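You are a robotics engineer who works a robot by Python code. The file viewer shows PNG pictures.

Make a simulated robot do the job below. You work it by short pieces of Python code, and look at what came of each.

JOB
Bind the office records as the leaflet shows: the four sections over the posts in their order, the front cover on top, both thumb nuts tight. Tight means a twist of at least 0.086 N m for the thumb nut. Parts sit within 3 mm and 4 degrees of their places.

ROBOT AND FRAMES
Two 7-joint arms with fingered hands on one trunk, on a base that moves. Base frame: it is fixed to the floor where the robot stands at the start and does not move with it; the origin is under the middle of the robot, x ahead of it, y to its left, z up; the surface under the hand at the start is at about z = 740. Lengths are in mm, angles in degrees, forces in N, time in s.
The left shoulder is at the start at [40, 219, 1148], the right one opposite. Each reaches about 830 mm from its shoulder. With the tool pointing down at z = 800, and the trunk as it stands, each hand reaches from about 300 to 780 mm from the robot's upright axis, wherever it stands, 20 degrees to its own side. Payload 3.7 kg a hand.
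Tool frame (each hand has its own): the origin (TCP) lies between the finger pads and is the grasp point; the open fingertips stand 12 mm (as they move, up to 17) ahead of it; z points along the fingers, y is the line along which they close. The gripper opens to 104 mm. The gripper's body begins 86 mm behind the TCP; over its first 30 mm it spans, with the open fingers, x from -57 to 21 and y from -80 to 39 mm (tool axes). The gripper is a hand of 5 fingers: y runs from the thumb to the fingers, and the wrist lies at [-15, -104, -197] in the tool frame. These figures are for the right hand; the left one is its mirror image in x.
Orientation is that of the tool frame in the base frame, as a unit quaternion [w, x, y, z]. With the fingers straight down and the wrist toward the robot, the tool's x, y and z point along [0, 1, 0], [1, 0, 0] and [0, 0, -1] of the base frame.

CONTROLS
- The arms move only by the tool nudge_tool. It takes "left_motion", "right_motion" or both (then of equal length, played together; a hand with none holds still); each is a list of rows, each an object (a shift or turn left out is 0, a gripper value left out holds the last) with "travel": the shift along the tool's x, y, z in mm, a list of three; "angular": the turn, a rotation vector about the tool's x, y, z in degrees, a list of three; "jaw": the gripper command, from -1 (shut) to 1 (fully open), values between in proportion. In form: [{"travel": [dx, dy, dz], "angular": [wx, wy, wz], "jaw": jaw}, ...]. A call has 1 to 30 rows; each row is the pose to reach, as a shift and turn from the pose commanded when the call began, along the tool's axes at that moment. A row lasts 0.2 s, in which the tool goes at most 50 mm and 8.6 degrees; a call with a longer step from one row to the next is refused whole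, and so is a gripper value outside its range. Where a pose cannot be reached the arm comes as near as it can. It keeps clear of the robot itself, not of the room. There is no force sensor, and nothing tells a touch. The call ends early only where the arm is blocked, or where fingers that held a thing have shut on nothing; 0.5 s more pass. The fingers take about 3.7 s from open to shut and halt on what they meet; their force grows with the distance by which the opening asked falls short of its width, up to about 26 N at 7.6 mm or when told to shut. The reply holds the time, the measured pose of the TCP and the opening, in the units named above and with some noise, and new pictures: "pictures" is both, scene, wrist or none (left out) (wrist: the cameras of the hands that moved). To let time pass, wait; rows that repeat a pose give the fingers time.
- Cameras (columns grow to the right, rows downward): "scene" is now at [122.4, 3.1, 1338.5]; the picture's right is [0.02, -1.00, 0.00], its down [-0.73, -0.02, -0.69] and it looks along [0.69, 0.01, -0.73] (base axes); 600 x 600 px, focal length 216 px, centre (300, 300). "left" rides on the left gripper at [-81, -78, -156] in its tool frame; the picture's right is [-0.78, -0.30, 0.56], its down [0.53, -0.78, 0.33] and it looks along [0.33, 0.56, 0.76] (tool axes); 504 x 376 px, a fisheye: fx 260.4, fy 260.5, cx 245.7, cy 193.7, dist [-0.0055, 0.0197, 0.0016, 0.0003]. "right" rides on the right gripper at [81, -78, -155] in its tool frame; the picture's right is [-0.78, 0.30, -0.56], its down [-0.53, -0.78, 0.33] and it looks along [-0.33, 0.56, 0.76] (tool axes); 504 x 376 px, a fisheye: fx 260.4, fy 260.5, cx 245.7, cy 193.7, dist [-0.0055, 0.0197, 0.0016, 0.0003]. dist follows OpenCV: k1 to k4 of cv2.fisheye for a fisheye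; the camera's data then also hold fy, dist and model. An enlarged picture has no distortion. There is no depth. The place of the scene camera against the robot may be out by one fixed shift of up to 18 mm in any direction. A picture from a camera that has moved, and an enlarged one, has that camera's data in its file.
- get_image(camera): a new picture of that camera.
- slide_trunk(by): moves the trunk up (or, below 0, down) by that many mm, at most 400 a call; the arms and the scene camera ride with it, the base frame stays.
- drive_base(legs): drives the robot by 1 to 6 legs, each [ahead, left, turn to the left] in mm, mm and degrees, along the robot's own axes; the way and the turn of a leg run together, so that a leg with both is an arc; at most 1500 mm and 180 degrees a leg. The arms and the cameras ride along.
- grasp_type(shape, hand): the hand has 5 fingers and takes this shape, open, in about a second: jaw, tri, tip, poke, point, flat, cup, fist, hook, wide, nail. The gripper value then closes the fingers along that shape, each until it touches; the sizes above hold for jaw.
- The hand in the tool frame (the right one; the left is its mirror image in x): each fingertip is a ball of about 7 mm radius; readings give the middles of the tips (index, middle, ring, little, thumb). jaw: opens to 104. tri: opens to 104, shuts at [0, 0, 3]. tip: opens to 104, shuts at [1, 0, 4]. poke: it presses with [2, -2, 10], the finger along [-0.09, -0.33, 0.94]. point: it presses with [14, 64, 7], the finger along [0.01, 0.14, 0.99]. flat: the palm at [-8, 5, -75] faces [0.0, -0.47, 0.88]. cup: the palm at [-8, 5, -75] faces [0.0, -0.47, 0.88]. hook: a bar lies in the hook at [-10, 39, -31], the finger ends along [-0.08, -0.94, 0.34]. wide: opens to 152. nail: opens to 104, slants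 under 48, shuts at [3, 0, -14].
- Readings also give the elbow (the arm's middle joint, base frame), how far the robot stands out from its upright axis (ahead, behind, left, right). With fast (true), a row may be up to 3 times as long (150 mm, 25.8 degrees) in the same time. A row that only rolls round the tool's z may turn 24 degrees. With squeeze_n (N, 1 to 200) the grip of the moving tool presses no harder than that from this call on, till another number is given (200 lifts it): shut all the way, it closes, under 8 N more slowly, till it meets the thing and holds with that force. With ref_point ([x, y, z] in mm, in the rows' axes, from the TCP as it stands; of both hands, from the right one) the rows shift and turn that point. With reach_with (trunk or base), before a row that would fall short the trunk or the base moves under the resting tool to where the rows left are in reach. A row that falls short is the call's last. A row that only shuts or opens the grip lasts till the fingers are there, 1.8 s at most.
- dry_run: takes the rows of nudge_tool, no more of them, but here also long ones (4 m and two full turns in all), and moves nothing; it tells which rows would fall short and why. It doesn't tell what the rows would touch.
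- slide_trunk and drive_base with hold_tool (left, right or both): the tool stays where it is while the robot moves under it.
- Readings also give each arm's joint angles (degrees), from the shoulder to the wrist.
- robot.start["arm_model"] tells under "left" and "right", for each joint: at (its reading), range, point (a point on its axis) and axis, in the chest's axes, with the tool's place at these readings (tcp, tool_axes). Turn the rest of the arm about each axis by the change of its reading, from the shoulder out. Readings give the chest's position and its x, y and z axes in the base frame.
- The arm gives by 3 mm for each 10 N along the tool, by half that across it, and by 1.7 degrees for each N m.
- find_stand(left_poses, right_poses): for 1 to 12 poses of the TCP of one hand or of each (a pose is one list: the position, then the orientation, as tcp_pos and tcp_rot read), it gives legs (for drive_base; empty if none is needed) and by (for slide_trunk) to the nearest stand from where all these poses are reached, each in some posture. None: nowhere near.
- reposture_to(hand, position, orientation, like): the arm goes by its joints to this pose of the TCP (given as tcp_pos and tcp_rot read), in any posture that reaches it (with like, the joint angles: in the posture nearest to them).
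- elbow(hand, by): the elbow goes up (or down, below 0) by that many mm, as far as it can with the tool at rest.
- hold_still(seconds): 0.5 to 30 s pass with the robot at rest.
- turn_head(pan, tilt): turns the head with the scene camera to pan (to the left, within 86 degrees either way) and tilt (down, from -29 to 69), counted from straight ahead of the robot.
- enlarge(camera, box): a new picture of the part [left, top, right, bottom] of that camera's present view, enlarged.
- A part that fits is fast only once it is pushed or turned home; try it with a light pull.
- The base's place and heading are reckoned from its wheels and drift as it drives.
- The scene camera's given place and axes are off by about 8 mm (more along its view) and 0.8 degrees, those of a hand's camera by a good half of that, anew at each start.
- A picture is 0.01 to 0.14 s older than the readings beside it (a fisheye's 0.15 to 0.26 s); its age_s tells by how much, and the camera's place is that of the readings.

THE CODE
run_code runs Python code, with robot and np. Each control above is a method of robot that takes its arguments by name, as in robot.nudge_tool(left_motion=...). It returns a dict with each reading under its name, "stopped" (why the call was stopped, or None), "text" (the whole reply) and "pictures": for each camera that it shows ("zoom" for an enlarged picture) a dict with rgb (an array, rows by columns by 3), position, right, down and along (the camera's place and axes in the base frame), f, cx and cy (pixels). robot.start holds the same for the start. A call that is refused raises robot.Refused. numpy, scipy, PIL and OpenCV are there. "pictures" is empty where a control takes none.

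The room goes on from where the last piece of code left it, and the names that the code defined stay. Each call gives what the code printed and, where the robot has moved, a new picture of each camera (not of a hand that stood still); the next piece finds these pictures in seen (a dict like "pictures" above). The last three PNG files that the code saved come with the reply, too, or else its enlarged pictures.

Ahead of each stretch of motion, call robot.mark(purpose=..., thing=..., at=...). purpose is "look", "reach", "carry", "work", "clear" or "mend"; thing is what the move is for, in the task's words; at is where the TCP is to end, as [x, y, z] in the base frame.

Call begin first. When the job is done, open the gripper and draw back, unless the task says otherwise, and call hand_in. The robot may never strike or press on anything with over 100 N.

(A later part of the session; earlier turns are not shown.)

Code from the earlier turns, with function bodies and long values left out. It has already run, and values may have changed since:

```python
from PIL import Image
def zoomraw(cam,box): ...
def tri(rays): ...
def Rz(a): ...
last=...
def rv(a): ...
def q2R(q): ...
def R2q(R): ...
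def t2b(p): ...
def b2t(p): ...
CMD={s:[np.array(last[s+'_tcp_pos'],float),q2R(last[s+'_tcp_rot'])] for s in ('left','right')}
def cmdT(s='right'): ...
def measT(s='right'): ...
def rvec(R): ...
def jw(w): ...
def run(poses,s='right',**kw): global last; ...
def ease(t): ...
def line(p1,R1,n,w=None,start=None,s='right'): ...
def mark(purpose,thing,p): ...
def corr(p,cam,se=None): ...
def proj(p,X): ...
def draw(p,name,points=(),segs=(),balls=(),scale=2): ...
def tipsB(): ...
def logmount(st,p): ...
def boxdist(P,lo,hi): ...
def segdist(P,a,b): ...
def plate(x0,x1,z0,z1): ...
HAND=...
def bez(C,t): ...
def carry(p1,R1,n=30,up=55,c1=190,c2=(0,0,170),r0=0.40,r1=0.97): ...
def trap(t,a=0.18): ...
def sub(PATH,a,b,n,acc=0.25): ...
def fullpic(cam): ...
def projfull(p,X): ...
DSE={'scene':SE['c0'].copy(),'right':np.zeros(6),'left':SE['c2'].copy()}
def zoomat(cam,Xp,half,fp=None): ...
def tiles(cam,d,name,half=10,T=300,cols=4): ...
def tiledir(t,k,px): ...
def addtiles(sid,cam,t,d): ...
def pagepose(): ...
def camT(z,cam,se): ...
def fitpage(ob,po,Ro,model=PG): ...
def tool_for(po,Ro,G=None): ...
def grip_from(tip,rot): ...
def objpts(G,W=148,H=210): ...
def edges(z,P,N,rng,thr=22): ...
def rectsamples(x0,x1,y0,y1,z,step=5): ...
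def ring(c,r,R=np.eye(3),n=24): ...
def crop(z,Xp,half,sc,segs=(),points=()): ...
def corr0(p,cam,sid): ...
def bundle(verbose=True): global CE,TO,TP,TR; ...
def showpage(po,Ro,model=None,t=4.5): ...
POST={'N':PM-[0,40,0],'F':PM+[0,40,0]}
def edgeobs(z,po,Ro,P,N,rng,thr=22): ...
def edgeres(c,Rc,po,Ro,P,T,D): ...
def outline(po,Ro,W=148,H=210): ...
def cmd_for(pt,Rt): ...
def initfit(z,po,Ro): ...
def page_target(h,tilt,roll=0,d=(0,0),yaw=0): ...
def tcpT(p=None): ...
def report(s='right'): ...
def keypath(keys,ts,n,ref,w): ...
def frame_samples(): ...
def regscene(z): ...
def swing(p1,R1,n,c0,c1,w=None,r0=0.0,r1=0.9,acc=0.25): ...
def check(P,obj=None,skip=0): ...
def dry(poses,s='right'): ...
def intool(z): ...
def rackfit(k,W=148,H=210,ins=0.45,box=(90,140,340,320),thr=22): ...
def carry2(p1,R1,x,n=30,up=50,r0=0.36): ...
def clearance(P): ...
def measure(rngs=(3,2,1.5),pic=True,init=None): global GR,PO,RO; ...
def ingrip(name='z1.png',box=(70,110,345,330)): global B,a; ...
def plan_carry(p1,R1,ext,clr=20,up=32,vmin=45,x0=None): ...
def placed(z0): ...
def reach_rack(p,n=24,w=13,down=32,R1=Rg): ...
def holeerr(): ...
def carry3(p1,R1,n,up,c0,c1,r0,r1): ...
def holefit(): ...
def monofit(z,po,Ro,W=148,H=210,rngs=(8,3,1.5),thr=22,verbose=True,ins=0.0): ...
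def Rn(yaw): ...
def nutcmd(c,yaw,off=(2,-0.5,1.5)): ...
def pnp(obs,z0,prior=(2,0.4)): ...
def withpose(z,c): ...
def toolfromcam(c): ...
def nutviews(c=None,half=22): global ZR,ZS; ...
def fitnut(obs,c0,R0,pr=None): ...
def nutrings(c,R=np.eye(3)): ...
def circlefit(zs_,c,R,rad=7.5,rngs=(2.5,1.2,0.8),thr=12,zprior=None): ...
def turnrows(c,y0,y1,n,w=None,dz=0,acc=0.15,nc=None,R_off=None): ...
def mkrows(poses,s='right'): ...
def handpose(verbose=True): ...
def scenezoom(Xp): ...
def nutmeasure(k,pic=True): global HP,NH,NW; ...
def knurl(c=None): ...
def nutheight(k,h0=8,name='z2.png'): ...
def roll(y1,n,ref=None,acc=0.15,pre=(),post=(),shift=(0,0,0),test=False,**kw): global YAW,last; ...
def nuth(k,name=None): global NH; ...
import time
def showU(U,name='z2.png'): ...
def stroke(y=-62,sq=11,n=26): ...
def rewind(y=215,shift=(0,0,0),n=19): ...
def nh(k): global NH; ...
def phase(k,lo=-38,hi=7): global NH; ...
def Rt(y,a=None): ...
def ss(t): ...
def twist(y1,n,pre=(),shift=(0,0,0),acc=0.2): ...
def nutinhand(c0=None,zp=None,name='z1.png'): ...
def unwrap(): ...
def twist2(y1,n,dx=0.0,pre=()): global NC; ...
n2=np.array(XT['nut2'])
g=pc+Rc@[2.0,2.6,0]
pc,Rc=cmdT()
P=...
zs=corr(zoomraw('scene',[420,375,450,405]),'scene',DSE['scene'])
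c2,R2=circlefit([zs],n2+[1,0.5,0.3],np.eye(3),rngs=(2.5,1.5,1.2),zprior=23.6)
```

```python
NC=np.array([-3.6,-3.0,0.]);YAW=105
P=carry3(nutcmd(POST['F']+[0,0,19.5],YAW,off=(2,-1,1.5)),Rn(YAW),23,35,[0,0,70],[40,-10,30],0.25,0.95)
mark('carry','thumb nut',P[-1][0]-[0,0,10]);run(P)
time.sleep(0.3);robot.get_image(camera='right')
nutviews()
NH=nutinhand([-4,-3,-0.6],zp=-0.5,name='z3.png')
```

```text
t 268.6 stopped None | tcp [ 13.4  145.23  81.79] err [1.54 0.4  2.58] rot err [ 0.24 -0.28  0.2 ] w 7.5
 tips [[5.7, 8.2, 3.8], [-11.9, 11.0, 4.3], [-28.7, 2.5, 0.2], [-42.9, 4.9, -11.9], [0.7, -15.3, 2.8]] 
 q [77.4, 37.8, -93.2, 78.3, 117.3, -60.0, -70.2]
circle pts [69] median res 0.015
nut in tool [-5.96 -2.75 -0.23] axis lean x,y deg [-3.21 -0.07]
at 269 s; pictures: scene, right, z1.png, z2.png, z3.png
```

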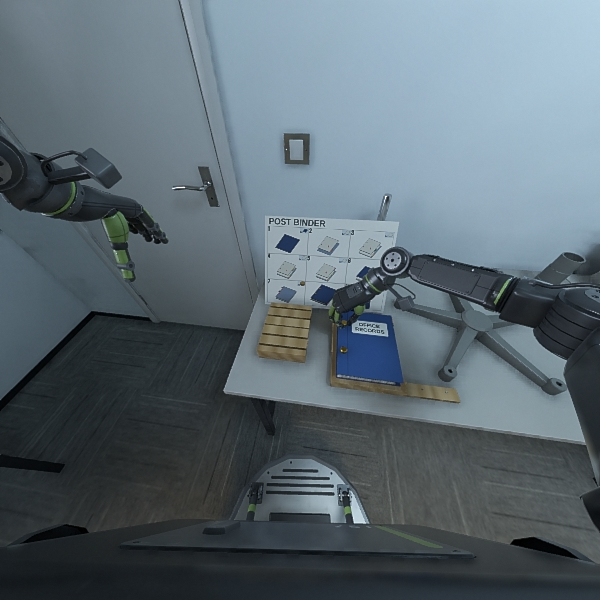

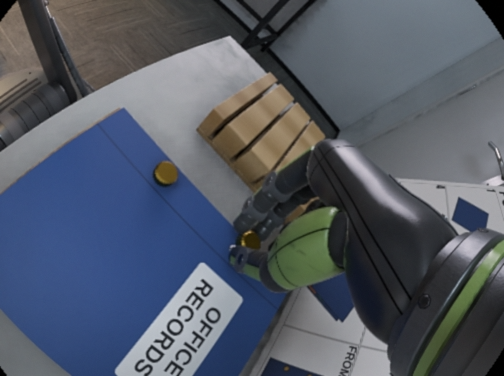

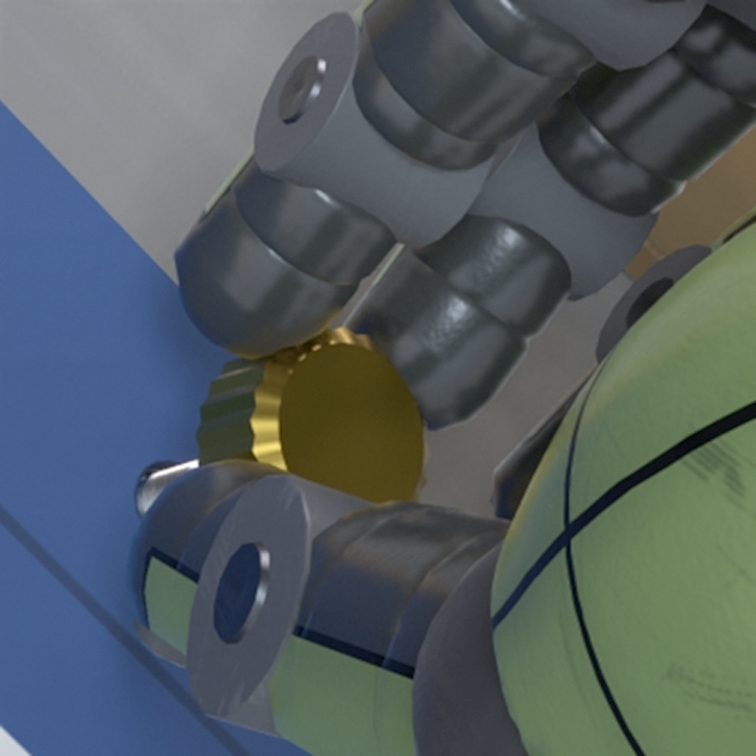

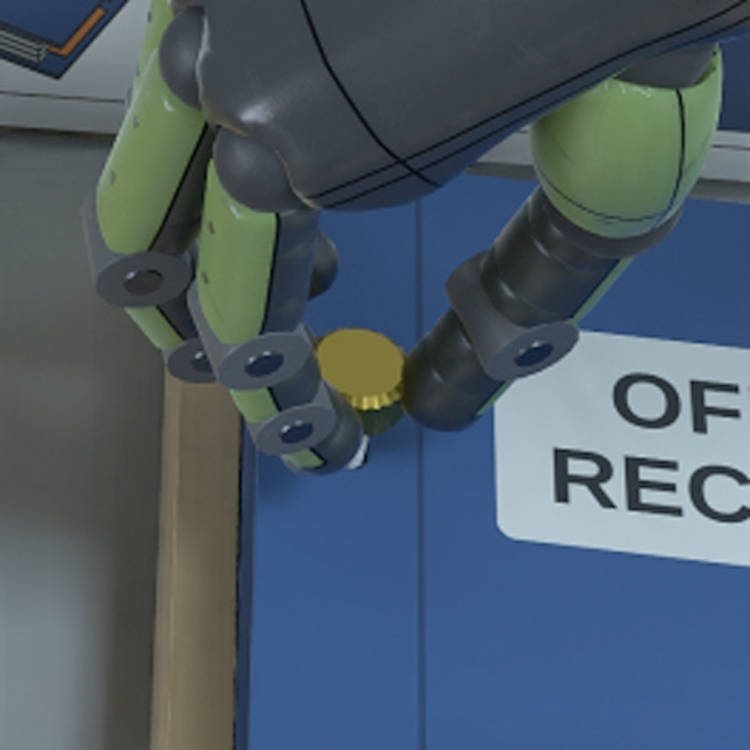

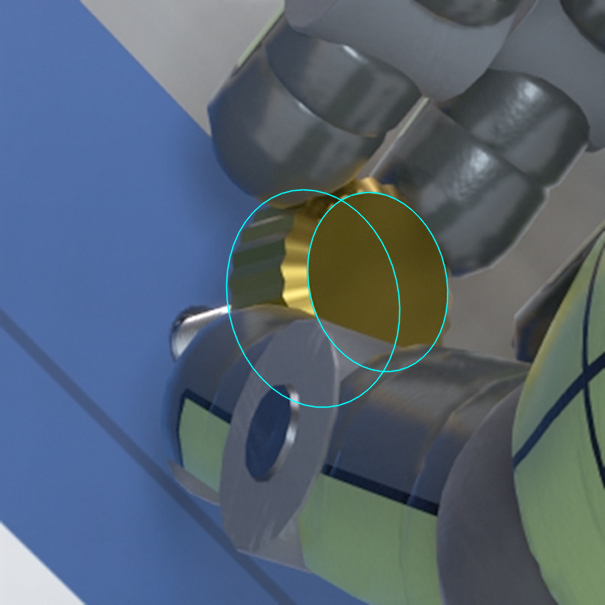

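```python
nutmeasure('F')
# check the hand camera's pose on the seated first nut and the far post's foot
z=withpose(zoomraw('right',[140,148,192,200]),HP[0]);c,R=circlefit([z],POST['N']+[0,0,5.8],np.eye(3),zprior=POST['N'][2]+5.8);print('nut1',c-POST['N'],np.degrees(R[:2,2]))
z=withpose(zoomraw('right',[215,230,255,270]),HP[0]);draw(z,'z2.png',segs=ring(POST['F']-[0,0,5.6],2.5)+ring(POST['F'],2.5),scale=1.5)
```

```text
cover edges 180 0.02 cam corr [-2.04 -3.96 -0.92  0.13 -0.11 -0.23] | tcp [ 11.97 142.27  81.2 ] - cmd [ 0.11 -2.56  1.99] [ 0.4  -0.41  0.39]
circle pts [64] median res 0.032
nut in tool [-7.3  -1.43  2.23] axis lean x,y deg [-2.37 -0.4 ]
hand cam: nut top - post top [-4.4   1.61 17.81] lean [-0.64  1.99]
frame shift px [0.7 2.3] spread [3.36 4.1 ]
circle pts [71] median res 0.025
stereo:   nut top - post top [-2.06  0.42 22.25] gap 1.32 lean [-1.35  0.87]
=> base - post top [-4.28  1.23  6.81]
circle pts [65] median res 0.01
nut1 [-0.43  0.14  6.14] [ 0.01 -0.05]
at 269 s; pictures: z1.png, z2.png
```

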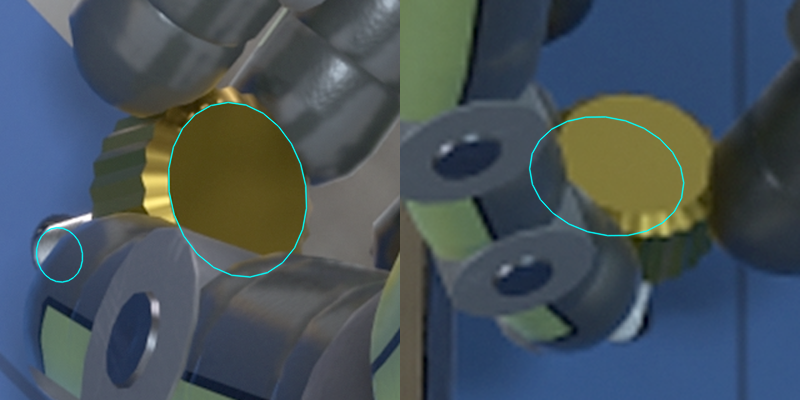

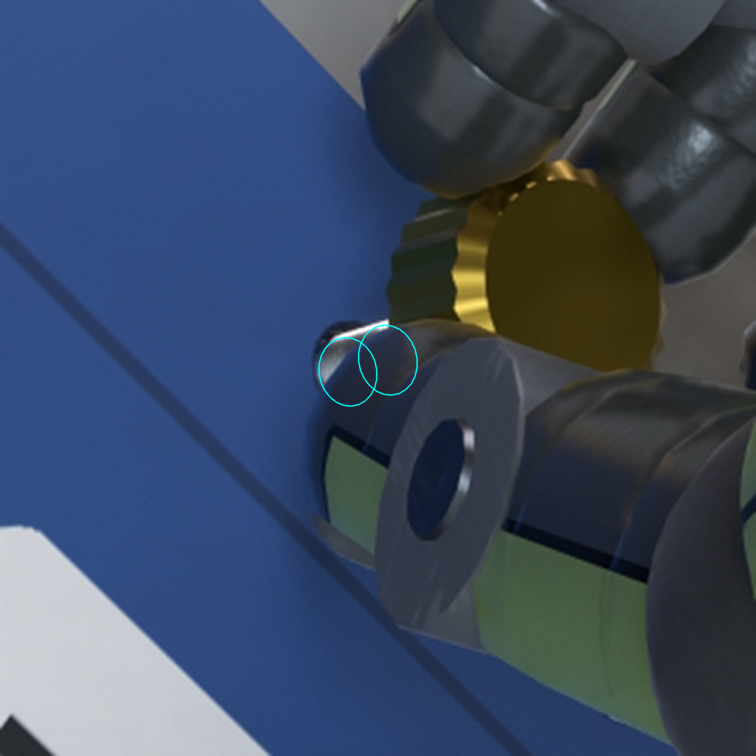

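```python
def nutmeasure(k,pic=True,zp=-0.6):
    global NH,NW,HP
    time.sleep(0.3);robot.get_image(camera='right')
    HP=c,pT,RT=handpose();NH=nutinhand([-5.7,-2.9,zp],zp=zp,name=None);cw=pT+RT@NH[0];Rw=RT@NH[1]
    d=cw-c[0];cw=c[0]+d*(pT[2]-zp-c[0][2])/d[2]
    print('hand cam: nut top - post top',cw-POST[k],'lean',np.degrees(Rw[:2,2]))
    zs=scenezoom(cw)
    c2,R2=circlefit([zs],cw,Rw,rngs=(2.5,1.5,1.2),zprior=cw[2]);x,e=tri([(q,(a-q)/np.linalg.norm(a-q)) for q,a in((zs['position'],c2),(c[0],cw))]);print('scene',c2-POST[k],'stereo',x-POST[k],'gap',round(2*e[0],2),'lean',np.degrees(R2[:2,2]))
    z1=scenezoom(POST['N']+[0,0,6]);c3,_=circlefit([z1],POST['N']+[0,0,5.9],np.eye(3),rngs=(2.5,1.5,1.2),zprior=POST['N'][2]+5.9);print('scene nut1',c3-POST['N'])
    NW=(cw,Rw);print('=> base - post top',cw-Rw[:,2]*11.3-POST[k])
    zr=withpose(zoomraw('right',[215,205,285,275]),c)
    ims=[crop(zr,cw-[0,0,6],160,1.25,ring(cw,7.5,Rw)+ring(POST[k]-[0,0,5.6],2.5)),crop(zs,cw-[0,0,4],100,2,ring(cw,7.5,Rw))]
    Image.fromarray(np.hstack(ims)).save('z1.png')
NC=np.array([-5.6,-2.9,0.])
pc,Rc=cmdT();base=pc+Rc@[-5.2,-2.9,10.7];dR=rv([2.4,0.8,0]);print(np.degrees((dR@np.array([np.radians(-0.8),np.radians(2.4),1]))[:2]))
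R1=dR@Rc;p1=base+[1.8,0,-7.6]-R1@[-5.2,-2.9,10.7]
P=line(p1,R1,5,None);mark('carry','thumb nut',p1-[0,0,4]);run(P);nutmeasure('F')
```

```text
[ 0. -0.]
t 270.0 stopped None | tcp [ 15.84 144.76  73.39] err [2.03 0.37 2.02] rot err [ 0.11 -0.28  0.18] w 7.5
 tips [[5.7, 8.2, 3.8], [-11.9, 11.0, 4.3], [-28.7, 2.5, 0.2], [-42.9, 4.9, -11.9], [0.7, -15.3, 2.8]] 
 q [76.1, 39.1, -93.0, 80.1, 115.7, -57.3, -71.1]
cover edges 170 0.02 cam corr [-2.9  -2.26  1.45  0.23 -0.54  0.07] | tcp [ 14.62 142.27  72.43] - cmd [ 0.81 -2.11  1.06] [-0.25 -0.62  0.39]
circle pts [67] median res 0.015
nut in tool [-5.79 -2.95 -0.55] axis lean x,y deg [-3.37 -0.15]
hand cam: nut top - post top [-0.02  0.61 11.82] lean [-0.56  1.15]
frame shift px [0.83 2.07] spread [ 7.28 23.46]
circle pts [72] median res 0.023
scene [ 0.44  3.01 11.84] stereo [ 0.4   0.81 13.35] gap 1.74 lean [-0.37 -0.47]
frame shift px [0.84 2.1 ] spread [ 7.32 23.38]
circle pts [70] median res 0.011
scene nut1 [-0.41  1.51  5.97]
=> base - post top [0.09 0.38 0.53]
at 270 s; pictures: scene, right, z1.png
```

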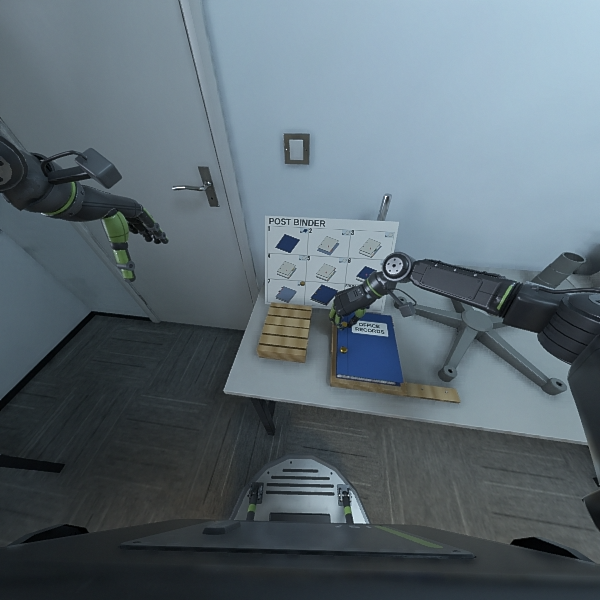

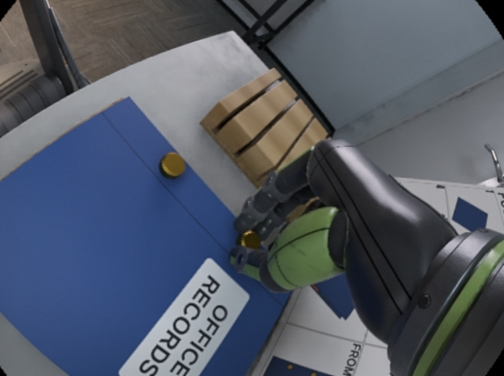

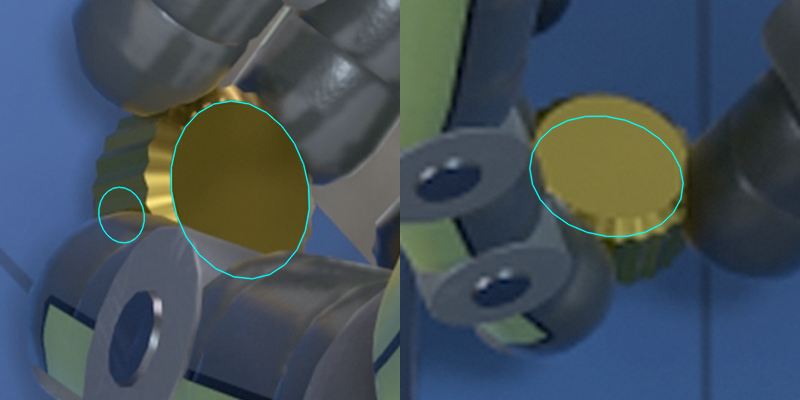

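```python
pc,Rc=cmdT();P=[(pc+d,Rc,None) for d in np.array([[-0.5,-0.4,-0.5],[-0.6,-0.5,-1.7],[-0.6,-0.5,-3.0],[-0.6,-0.5,-3.9]])]
run(P);nutmeasure('F')
```

```text
t 271.2 stopped None | tcp [ 16.5  143.98  68.09] err [3.3  0.1  0.62] rot err [ 0.11 -0.28  0.18] w 7.5
 tips [[6.6, 8.6, 3.6], [-11.9, 11.0, 4.3], [-28.7, 2.5, 0.2], [-42.9, 4.9, -11.9], [0.7, -15.3, 2.8]] 
 q [76.5, 38.9, -94.4, 79.9, 116.6, -56.4, -71.6]
cover edges 168 0.02 cam corr [-2.52 -2.62 -0.39  0.06 -0.3  -0.24] | tcp [ 14.39 141.69  69.56] - cmd [ 1.18 -2.19  2.08] [ 0.1  -0.52  0.42]
circle pts [68] median res 0.013
nut in tool [-6.15 -2.5  -0.52] axis lean x,y deg [-2.74 -0.71]
hand cam: nut top - post top [-0.79  0.27  8.95] lean [0.26 0.34]
frame shift px [ 0.74 -0.74] spread [10.76  5.56]
circle pts [72] median res 0.024
scene [0.01 0.45 9.  ] stereo [-0.13 -0.21  9.91] gap 0.06 lean [ 0.68 -0.7 ]
frame shift px [ 0.71 -0.75] spread [10.75  5.5 ]
circle pts [69] median res 0.013
scene nut1 [-0.35  0.04  5.95]
=> base - post top [-0.84  0.21 -2.35]
at 271 s; pictures: scene, right, z1.png
```

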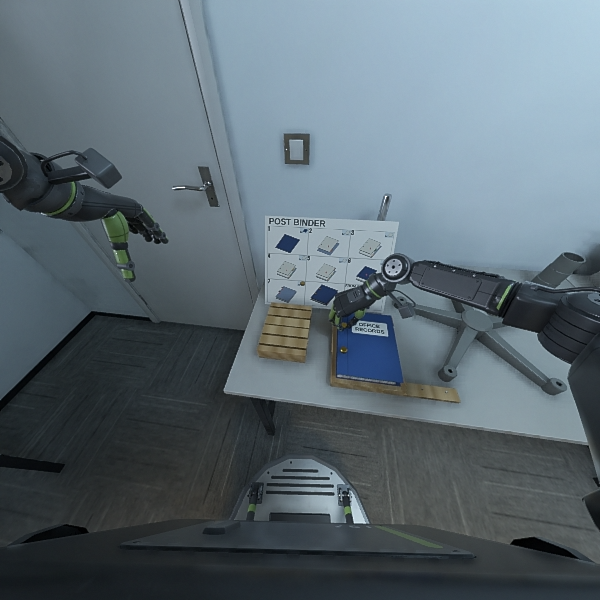

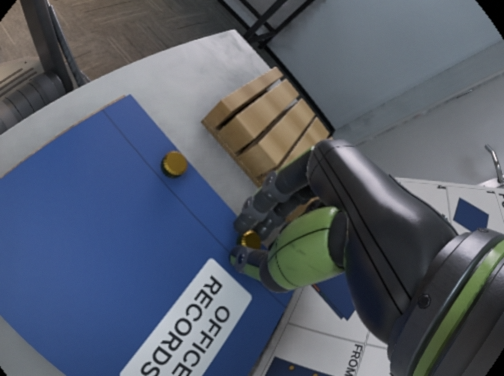

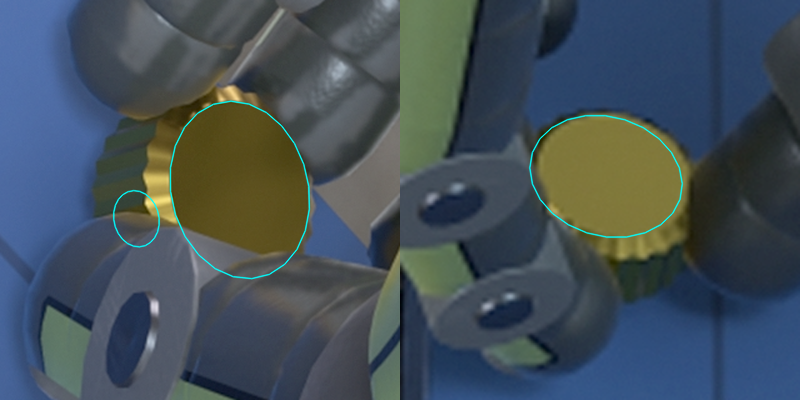

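```python
pc,Rc=cmdT();a=pc+Rc@NC;print('axis cmd - post',a-POST['F'])
P=[]
for i in range(1,25):
    t=trap(i/24,0.12);R=Rz(-167*t)@Rc;P.append((a+[0,0,-0.8*ss(i/4)]-R@NC,R,None))
print(np.round(rvec(Rn(-62).T@P[-1][1]),1));check(P)
if dry(P) is not False:
    mark('work','thumb nut',P[-1][0]);run(P);YAW=-62
    nutviews()
```

```text
axis cmd - post [-1.26  1.96  6.51]
[-0.2 -2.5  0. ]
hand tr0 tr0 tr0 tr0 tr0 tr0 tr0 tr0 tr0 tr0 tr0 tr0 tr0 tr0 tr1 tr0 tr0 tr0 tr0 tr0 tr0 tr0 tr0 tr0
max step [0.88 7.91] top 67.0
every row is in reach
t 276.2 stopped None | tcp [ 14.44 156.69  67.79] err [-0.05  0.35  1.12] rot err [ 0.22 -0.39  0.07] w 6.2
 tips [[6.3, 5.2, 3.3], [-10.4, 10.5, 3.9], [-28.7, 2.5, 0.2], [-42.9, 4.9, -11.9], [0.1, -15.7, 4.3]] 
 q [74.3, 16.6, -94.2, 83.5, 51.6, -108.9, 134.5]
at 276 s; pictures: scene, right, z1.png, z2.png
```

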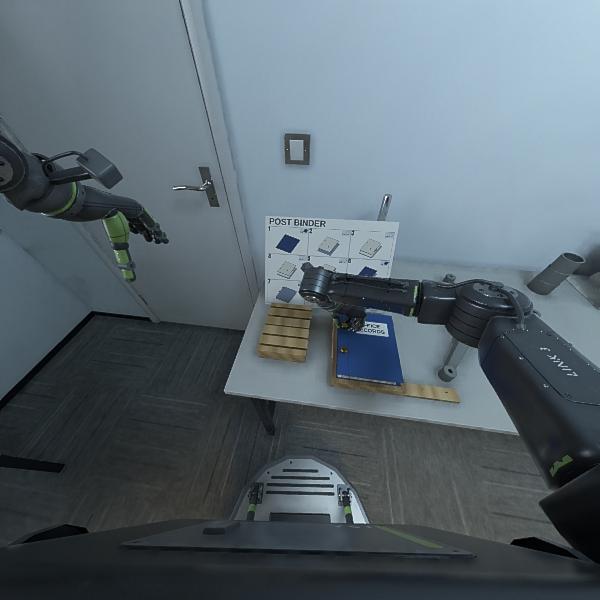

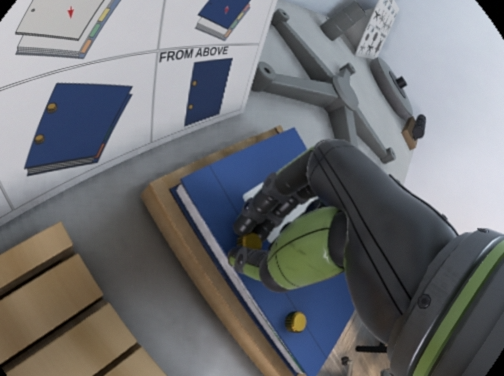

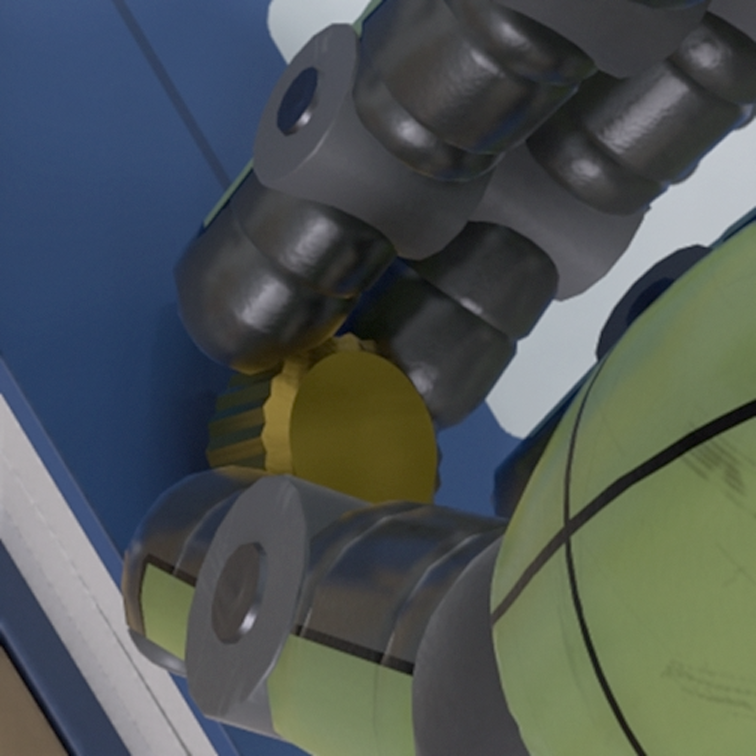

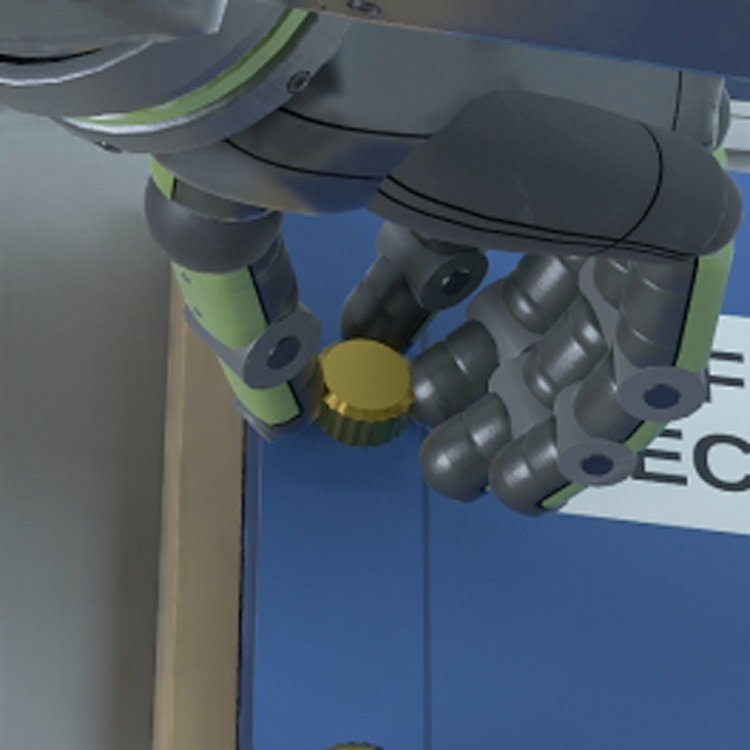

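```python
nutmeasure('F',zp=-1.8)
print([l for l in last['text'].split('\n') if 'allow' in l])
def rollto(a,y1,n,pre=(),acc=0.2,test=False,**kw):
    "grip rows, one row that squares the hand over the axis a, then a roll about it"
    global last,YAW
    pc,Rc=cmdT();sh=[float(x) for x in Rc.T@(a-(pc+Rc@NC))];rows=[{'jaw':jw(x)} for x in pre];prev=np.zeros(3)
    for i in range(0,n+1):
        R=Rn(YAW+(y1-YAW)*trap(i/n,acc));v=rvec(Rc.T@R);m=np.linalg.norm(v)
        if m>1 and np.linalg.norm(v*(1-360/m)-prev)<np.linalg.norm(v-prev): v=v*(1-360/m)
        prev=v;rows.append({'travel':sh,'angular':[float(x) for x in v]})
    ref=[float(x) for x in NC]
    if test: t=robot.dry_run(right_motion=rows,ref_point=ref)['text'];print(t[:300]);return
    last=robot.nudge_tool(right_motion=rows,ref_point=ref,**kw);CMD['right']=[t2b(a-R@NC),TR@R];YAW=y1;report()
    if last['stopped'] or np.linalg.norm(rvec(measT()[1]@cmdT()[1].T))>4: print(last['text']);raise RuntimeError('stopped')
NC=np.array([-1.6,-3.2,0.]);AF=np.array([POST['F'][0]-1.8,POST['F'][1]+1.6,67.8])
for y in (215,230,245): rollto(AF,y,20,pre=[33],test=True)
check([(AF-Rn(y)@NC,Rn(y),None) for y in range(-90,250,10)])
print([(y,round(clearance(HAND@Rn(y).T+AF-Rn(y)@NC)['leaf'])) for y in range(-90,250,20)],len(HAND))
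```

```text
cover edges 235 0.06 cam corr [-0.31 -2.84 -1.23  0.72 -0.21 -1.29] | tcp [ 15.57 155.83  67.03] - cmd [ 1.07 -0.52  0.35] [-0.22 -0.46  1.49]
circle pts [55] median res 0.011
nut in tool [-6.37 -3.61 -1.78] axis lean x,y deg [-2.09  0.86]
hand cam: nut top - post top [-0.11  0.42  7.62] lean [-0.06  0.94]
frame shift px [0.51 1.55] spread [11.05  6.48]
circle pts [72] median res 0.029
scene [0.39 2.76 7.75] stereo [-0.45  1.11  9.14] gap 1.51 lean [-0.43 -1.3 ]
frame shift px [0.47 1.41] spread [11.1   6.49]
circle pts [70] median res 0.011
scene nut1 [-0.11  1.29  5.98]
=> base - post top [-0.1   0.23 -3.68]
["right joints allow a turn about the tool's z of: [60.0, -110.0]"]
every row is in reach
right fingertips at the last pose, as now bent (base frame): [[747.0, 15.0, 807.0], [741.0, 31.0, 806.0], [746.0, 49.0, 810.0], [742.0, 64.0, 822.0], [768.0, 23.0, 806.0]]
right hand would fall short: row 21, 22 (row 21: joint 6, 7 at its end (1 is at the shoulder); short by 2.0 mm and 6.0 degrees; another posture of the arm reaches the last pose; with reach_with the robot looks for a place from which the rows are in reach)
right fingertips at the last pose, as now be
right hand would fall short: row 20, 21, 22 (row 20: joint 6, 7 at its end (1 is at the shoulder); short by 2.0 mm and 13.0 degrees; another posture of the arm reaches the last pose; with reach_with the robot looks for a place from which the rows are in reach)
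right fingertips at the last pose, as n
hand tr1 tr1 tr0 tr1 tr1 tr1 tr1 tr1 tr1 tr1 tr1 tr1 tr1 tr1 tr1 tr0 tr1 tr1 tr1 tr1 tr1 tr1 tr0 tr0 tr1 tr1 tr1 tr1 tr1 tr1 tr1 tr1 tr1 tr1
max step [ 5.86 28.11] top 68.0
[(-90, 96), (-70, 101), (-50, 99), (-30, 100), (-10, 105), (10, 100), (30, 86), (50, 78), (70, 75), (90, 79), (110, 77), (130, 81), (150, 88), (170, 89), (190, 87), (210, 65), (230, 60)] 24
at 276 s; pictures: scene, z1.png
```

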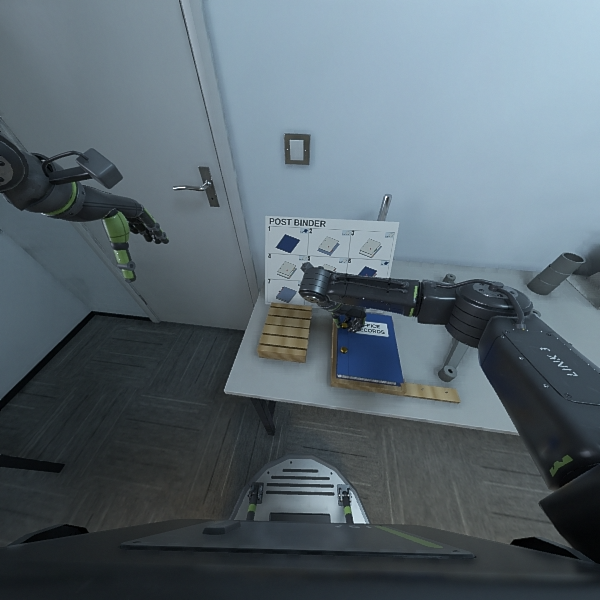

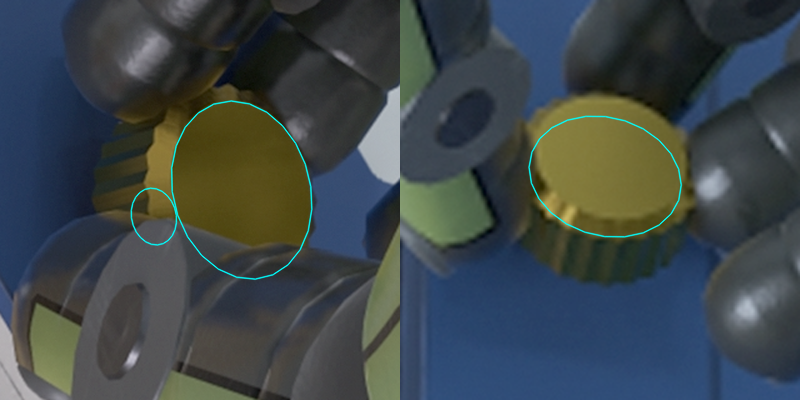

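```python
mark('work','thumb nut',AF-Rn(208)@NC);rollto(AF,208,19,pre=[34])
HEXP=8.4;phase('F');nutviews()
roll(-95,28,pre=[0],acc=0.12,test=True)
```

```text
t 281.9 stopped None | tcp [ 18.68 148.29  68.69] err [1.74 0.68 0.89] rot err [ 0.11 -0.03  0.07] w 33.8
 tips [[6.1, 24.4, 3.5], [-10.7, 24.2, 4.2], [-28.6, 23.6, 0.4], [-43.1, 26.5, -11.0], [-0.2, -24.8, 2.9]] 
 q [81.9, 5.6, -107.3, 42.9, 107.6, -107.2, -164.2]
cover edges 244 0.03 cam corr [ 4.94 -5.55 -1.27 -1.27  0.96  2.43] | tcp [ 19.41 146.11  68.24] - cmd [ 2.47 -1.5   0.44] [ 0.02 -0.38 -2.72]
circle pts [72] median res 0.004
nut in tool [-2.89 -4.12 -1.23] axis lean x,y deg [-0.28 -0.1 ]
>>> height 7.98 | knurl in hand 4.34, in room 9.06 (amp 1.11, res 0.12), hand angle -25.3
every row is in reach
at 282 s; pictures: scene, right, z1.png, z2.png
```

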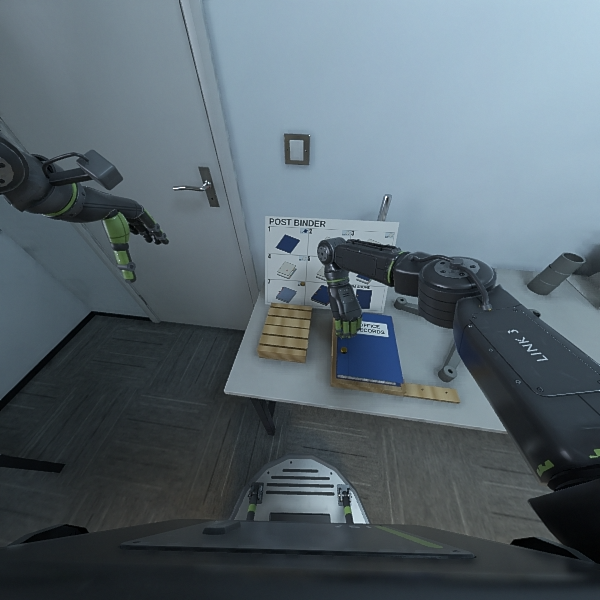

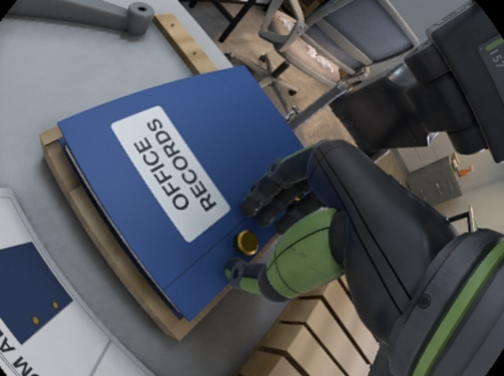

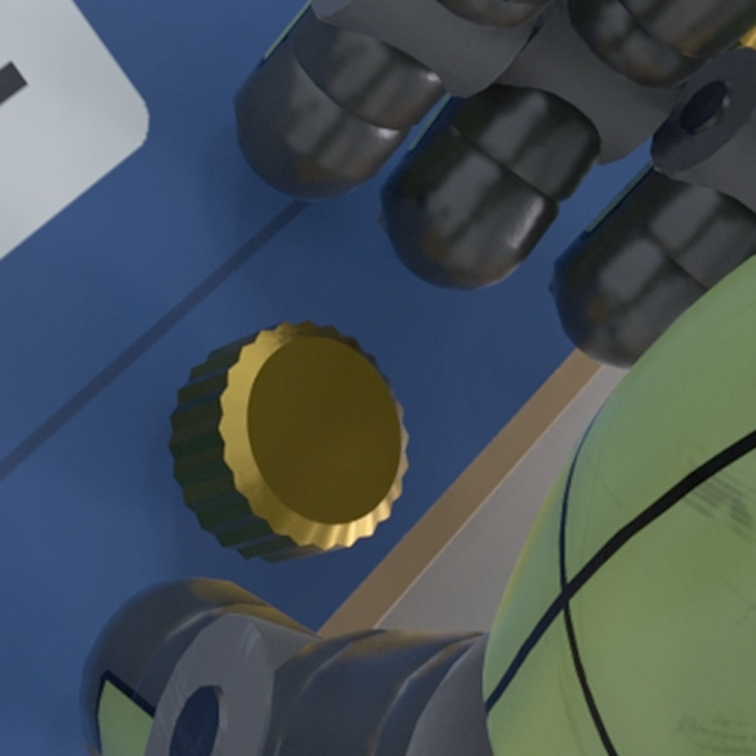

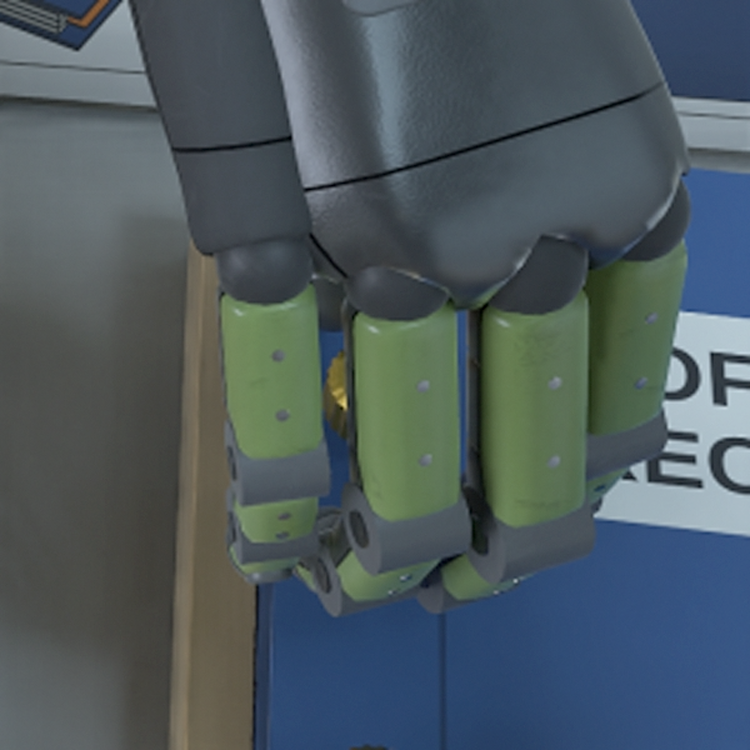

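```python
stroke(-95,10,27);nutviews()
rewind(208,n=20);HEXP=7.6;h=nh('F')
```

```text
t 289.2 stopped None | tcp [ 18.26 152.52  69.19] err [0.91 1.53 1.39] rot err [ 0.18 -0.31 -0.34] w 6.9
 tips [[6.3, 6.7, 4.5], [-12.3, 8.1, 4.3], [-28.8, 3.1, -0.3], [-43.0, 5.5, -11.8], [-1.2, -17.0, 2.5]] 
 q [78.1, 11.1, -98.0, 69.6, 70.6, -111.7, 161.3]
t 295.7 stopped None | tcp [ 18.01 147.23  69.19] err [ 1.07 -0.38  1.39] rot err [-0.11  0.03  0.24] w 35.0
 tips [[5.7, 24.4, 4.4], [-11.0, 24.3, 4.2], [-27.6, 24.9, 1.2], [-42.6, 25.9, -12.8], [0.0, -24.5, 2.5]] 
 q [82.0, 5.2, -107.9, 42.4, 108.3, -107.3, -164.7]
cover edges 257 0.03 cam corr [ 2.15 -5.85 -0.18 -1.    0.33  0.78] | tcp [ 18.72 145.98  68.83] - cmd [ 1.78 -1.62  1.03] [ 0.13  0.31 -1.08]
circle pts [72] median res 0.012
nut in tool [-1.92 -3.78 -0.36] axis lean x,y deg [-0.09 -0.59]
>>> yaw 208 nut top - post top [-0.53  0.4   8.01] on axis 7.75
at 296 s; pictures: scene, z1.png, z2.png
```

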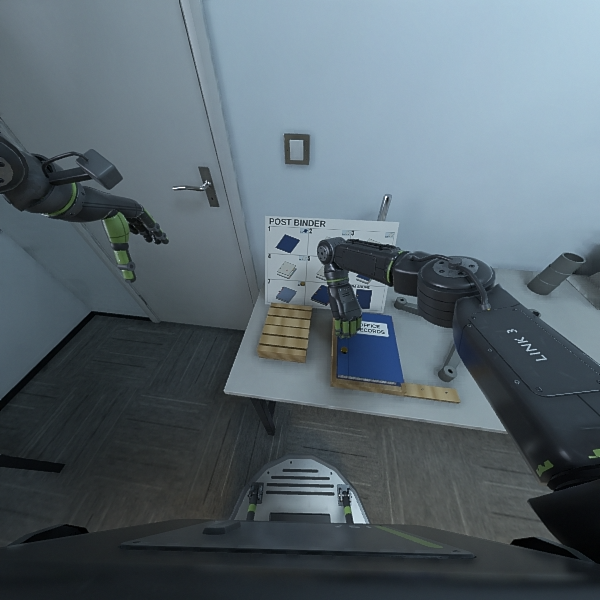

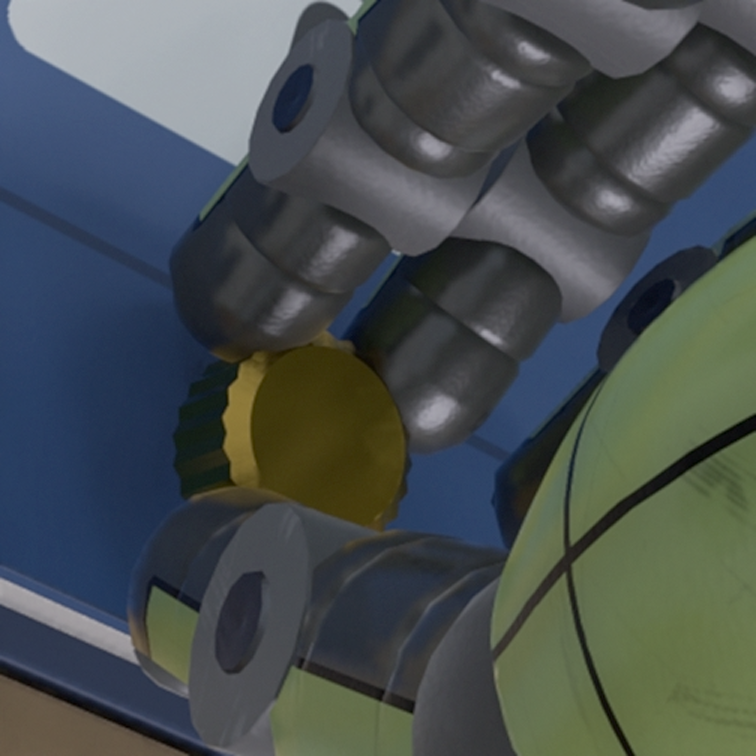

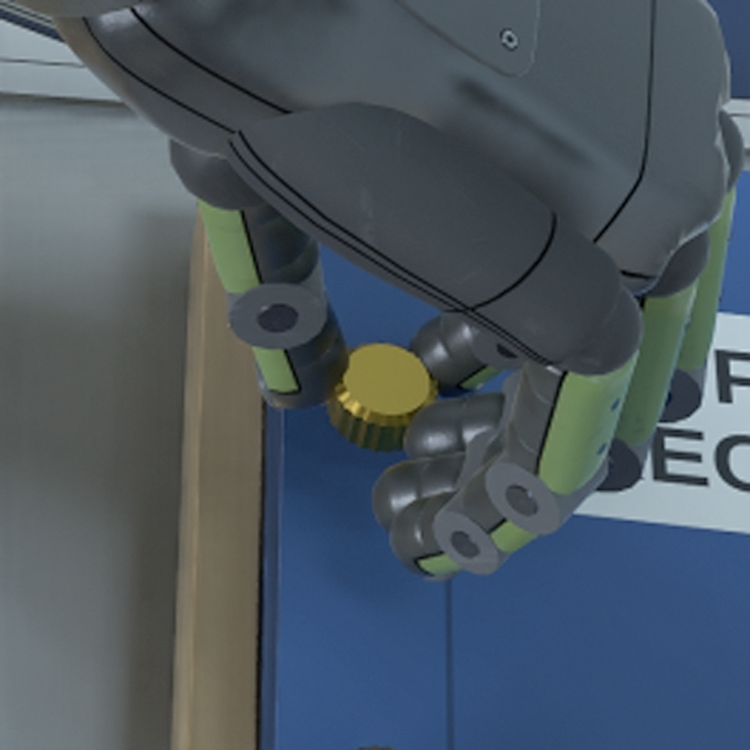

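```python
stroke(-95,10,27);nutviews()
rewind(208,n=20,shift=(0,0,0.3));HEXP=7.2;h=nh('F')
```

```text
t 303.2 stopped None | tcp [ 17.5  152.44  69.49] err [0.15 1.45 1.69] rot err [ 0.14 -0.09 -0.34] w 7.6
 tips [[6.2, 8.1, 4.0], [-11.2, 8.9, 3.7], [-27.6, 4.1, -0.6], [-43.2, 4.8, -12.2], [-0.2, -16.0, 3.4]] 
 q [78.7, 11.1, -98.9, 69.7, 71.7, -111.0, 161.5]
t 309.8 stopped None | tcp [ 18.86 147.36  69.49] err [ 1.91 -0.25  1.99] rot err [-0.22  0.06  0.24] w 32.8
 tips [[6.1, 23.4, 4.1], [-11.4, 22.9, 4.0], [-26.6, 23.9, -0.9], [-42.8, 26.4, -11.8], [0.3, -23.8, 3.3]] 
 q [83.1, 5.1, -110.8, 42.8, 111.0, -106.2, -164.8]
cover edges 257 0.02 cam corr [ 3.37 -5.04  0.6  -0.4   0.04 -0.02] | tcp [ 18.57 145.5   69.31] - cmd [ 1.63 -2.11  1.81] [ 0.07  0.29 -0.12]
circle pts [70] median res 0.005
nut in tool [-1.49 -4.18  0.75] axis lean x,y deg [-0.16 -0.51]
>>> yaw 208 nut top - post top [-0.54  0.41  7.37] on axis 7.08
at 310 s; pictures: scene, z1.png, z2.png
```

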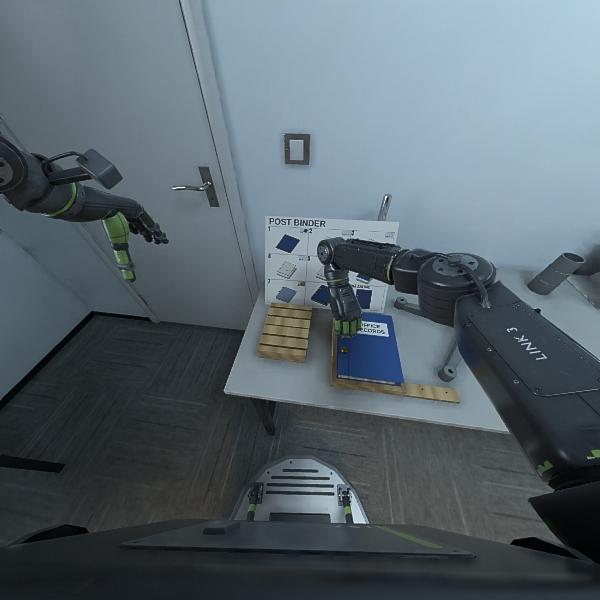

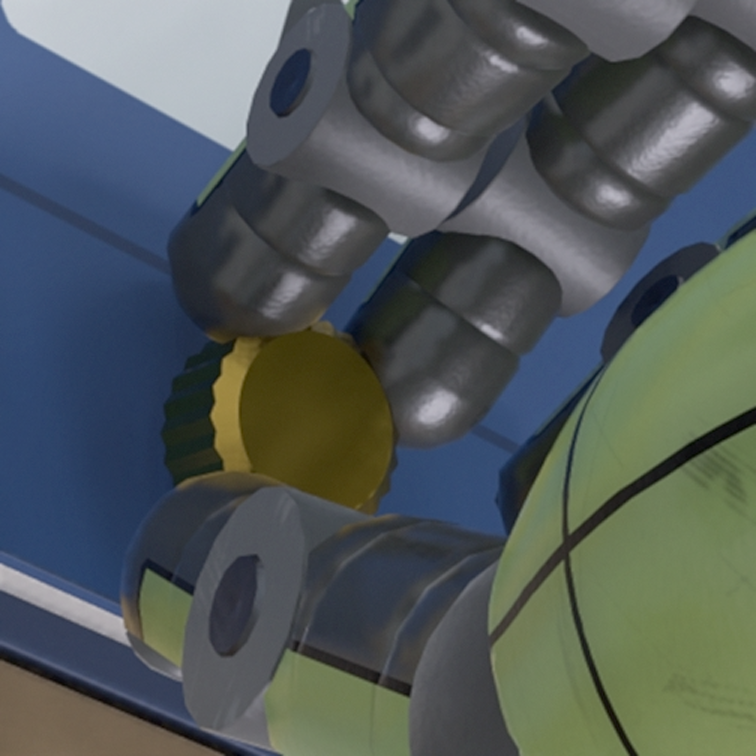

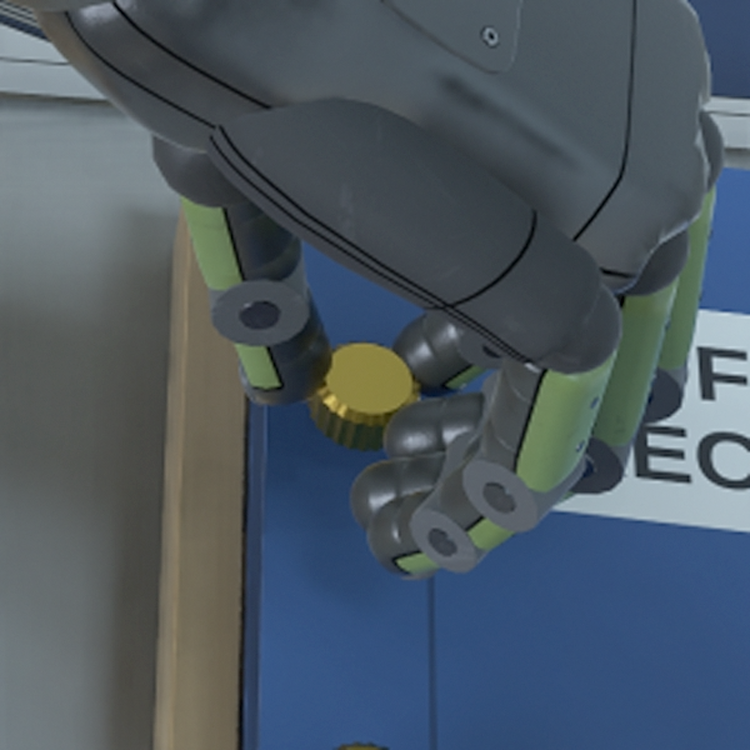

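```python
def gripok():
    t=np.array(last['right_fingertips'][4]);assert t[1]<-12 and abs(t[0])<4,'thumb moved'
def stroke(y=-62,sq=11,n=26,dz=0):
    mark('work','thumb nut',cmdT()[0]+cmdT()[1]@NC-Rn(y)@NC-[0,0,dz]);roll(y,n,pre=[0],acc=0.12,squeeze_n=sq,shift=(0,0,dz));gripok()
stroke(-95,10,27,0.3);rewind(208,n=20,shift=(0,0,0.4));HEXP=6.7;h=nh('F')
assert h<6.7
stroke(-95,11,27,0.2);nutviews()
```

```text
t 317.3 stopped None | tcp [ 19.25 150.55  68.49] err [ 1.89 -0.44  1.29] rot err [ 0.18 -0.31  0.13] w 6.2
 tips [[6.0, 7.7, 4.0], [-12.0, 6.1, 4.2], [-28.5, 1.7, 0.2], [-43.2, 3.2, -12.3], [0.5, -18.2, 3.2]] 
 q [79.0, 11.0, -99.7, 70.0, 72.1, -110.7, 161.7]
t 323.8 stopped None | tcp [ 18.76 147.53  66.79] err [ 1.82 -0.08 -0.01] rot err [-0.28 -0.16 -0.09] w 34.4
 tips [[5.6, 23.5, 3.5], [-10.7, 23.6, 4.5], [-28.2, 24.6, -0.3], [-43.8, 26.0, -12.6], [0.1, -23.4, 2.6]] 
 q [82.1, 4.9, -108.9, 41.8, 109.1, -107.0, -164.8]
cover edges 235 0.02 cam corr [ 1.65 -7.63  0.88 -1.05 -0.06  2.24] | tcp [ 18.03 145.85  66.24] - cmd [ 1.09 -1.75 -0.56] [ 0.21 -0.85 -2.26]
circle pts [72] median res 0.023
nut in tool [-1.67 -3.94 -0.72] axis lean x,y deg [-0.46  0.09]
>>> yaw 208 nut top - post top [-1.02  0.59  5.71] on axis 5.43
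t 331.8 stopped None | tcp [ 19.06 151.71  67.59] err [1.7  0.71 0.99] rot err [ 0.38 -0.15 -0.34] w 6.2
 tips [[7.0, 8.5, 3.8], [-11.1, 7.6, 2.9], [-28.5, 2.8, -0.3], [-42.1, 4.2, -12.0], [-0.8, -17.6, 3.5]] 
 q [78.8, 11.1, -99.5, 70.1, 71.9, -110.6, 162.1]
at 332 s; pictures: scene, right, z1.png, z2.png
```

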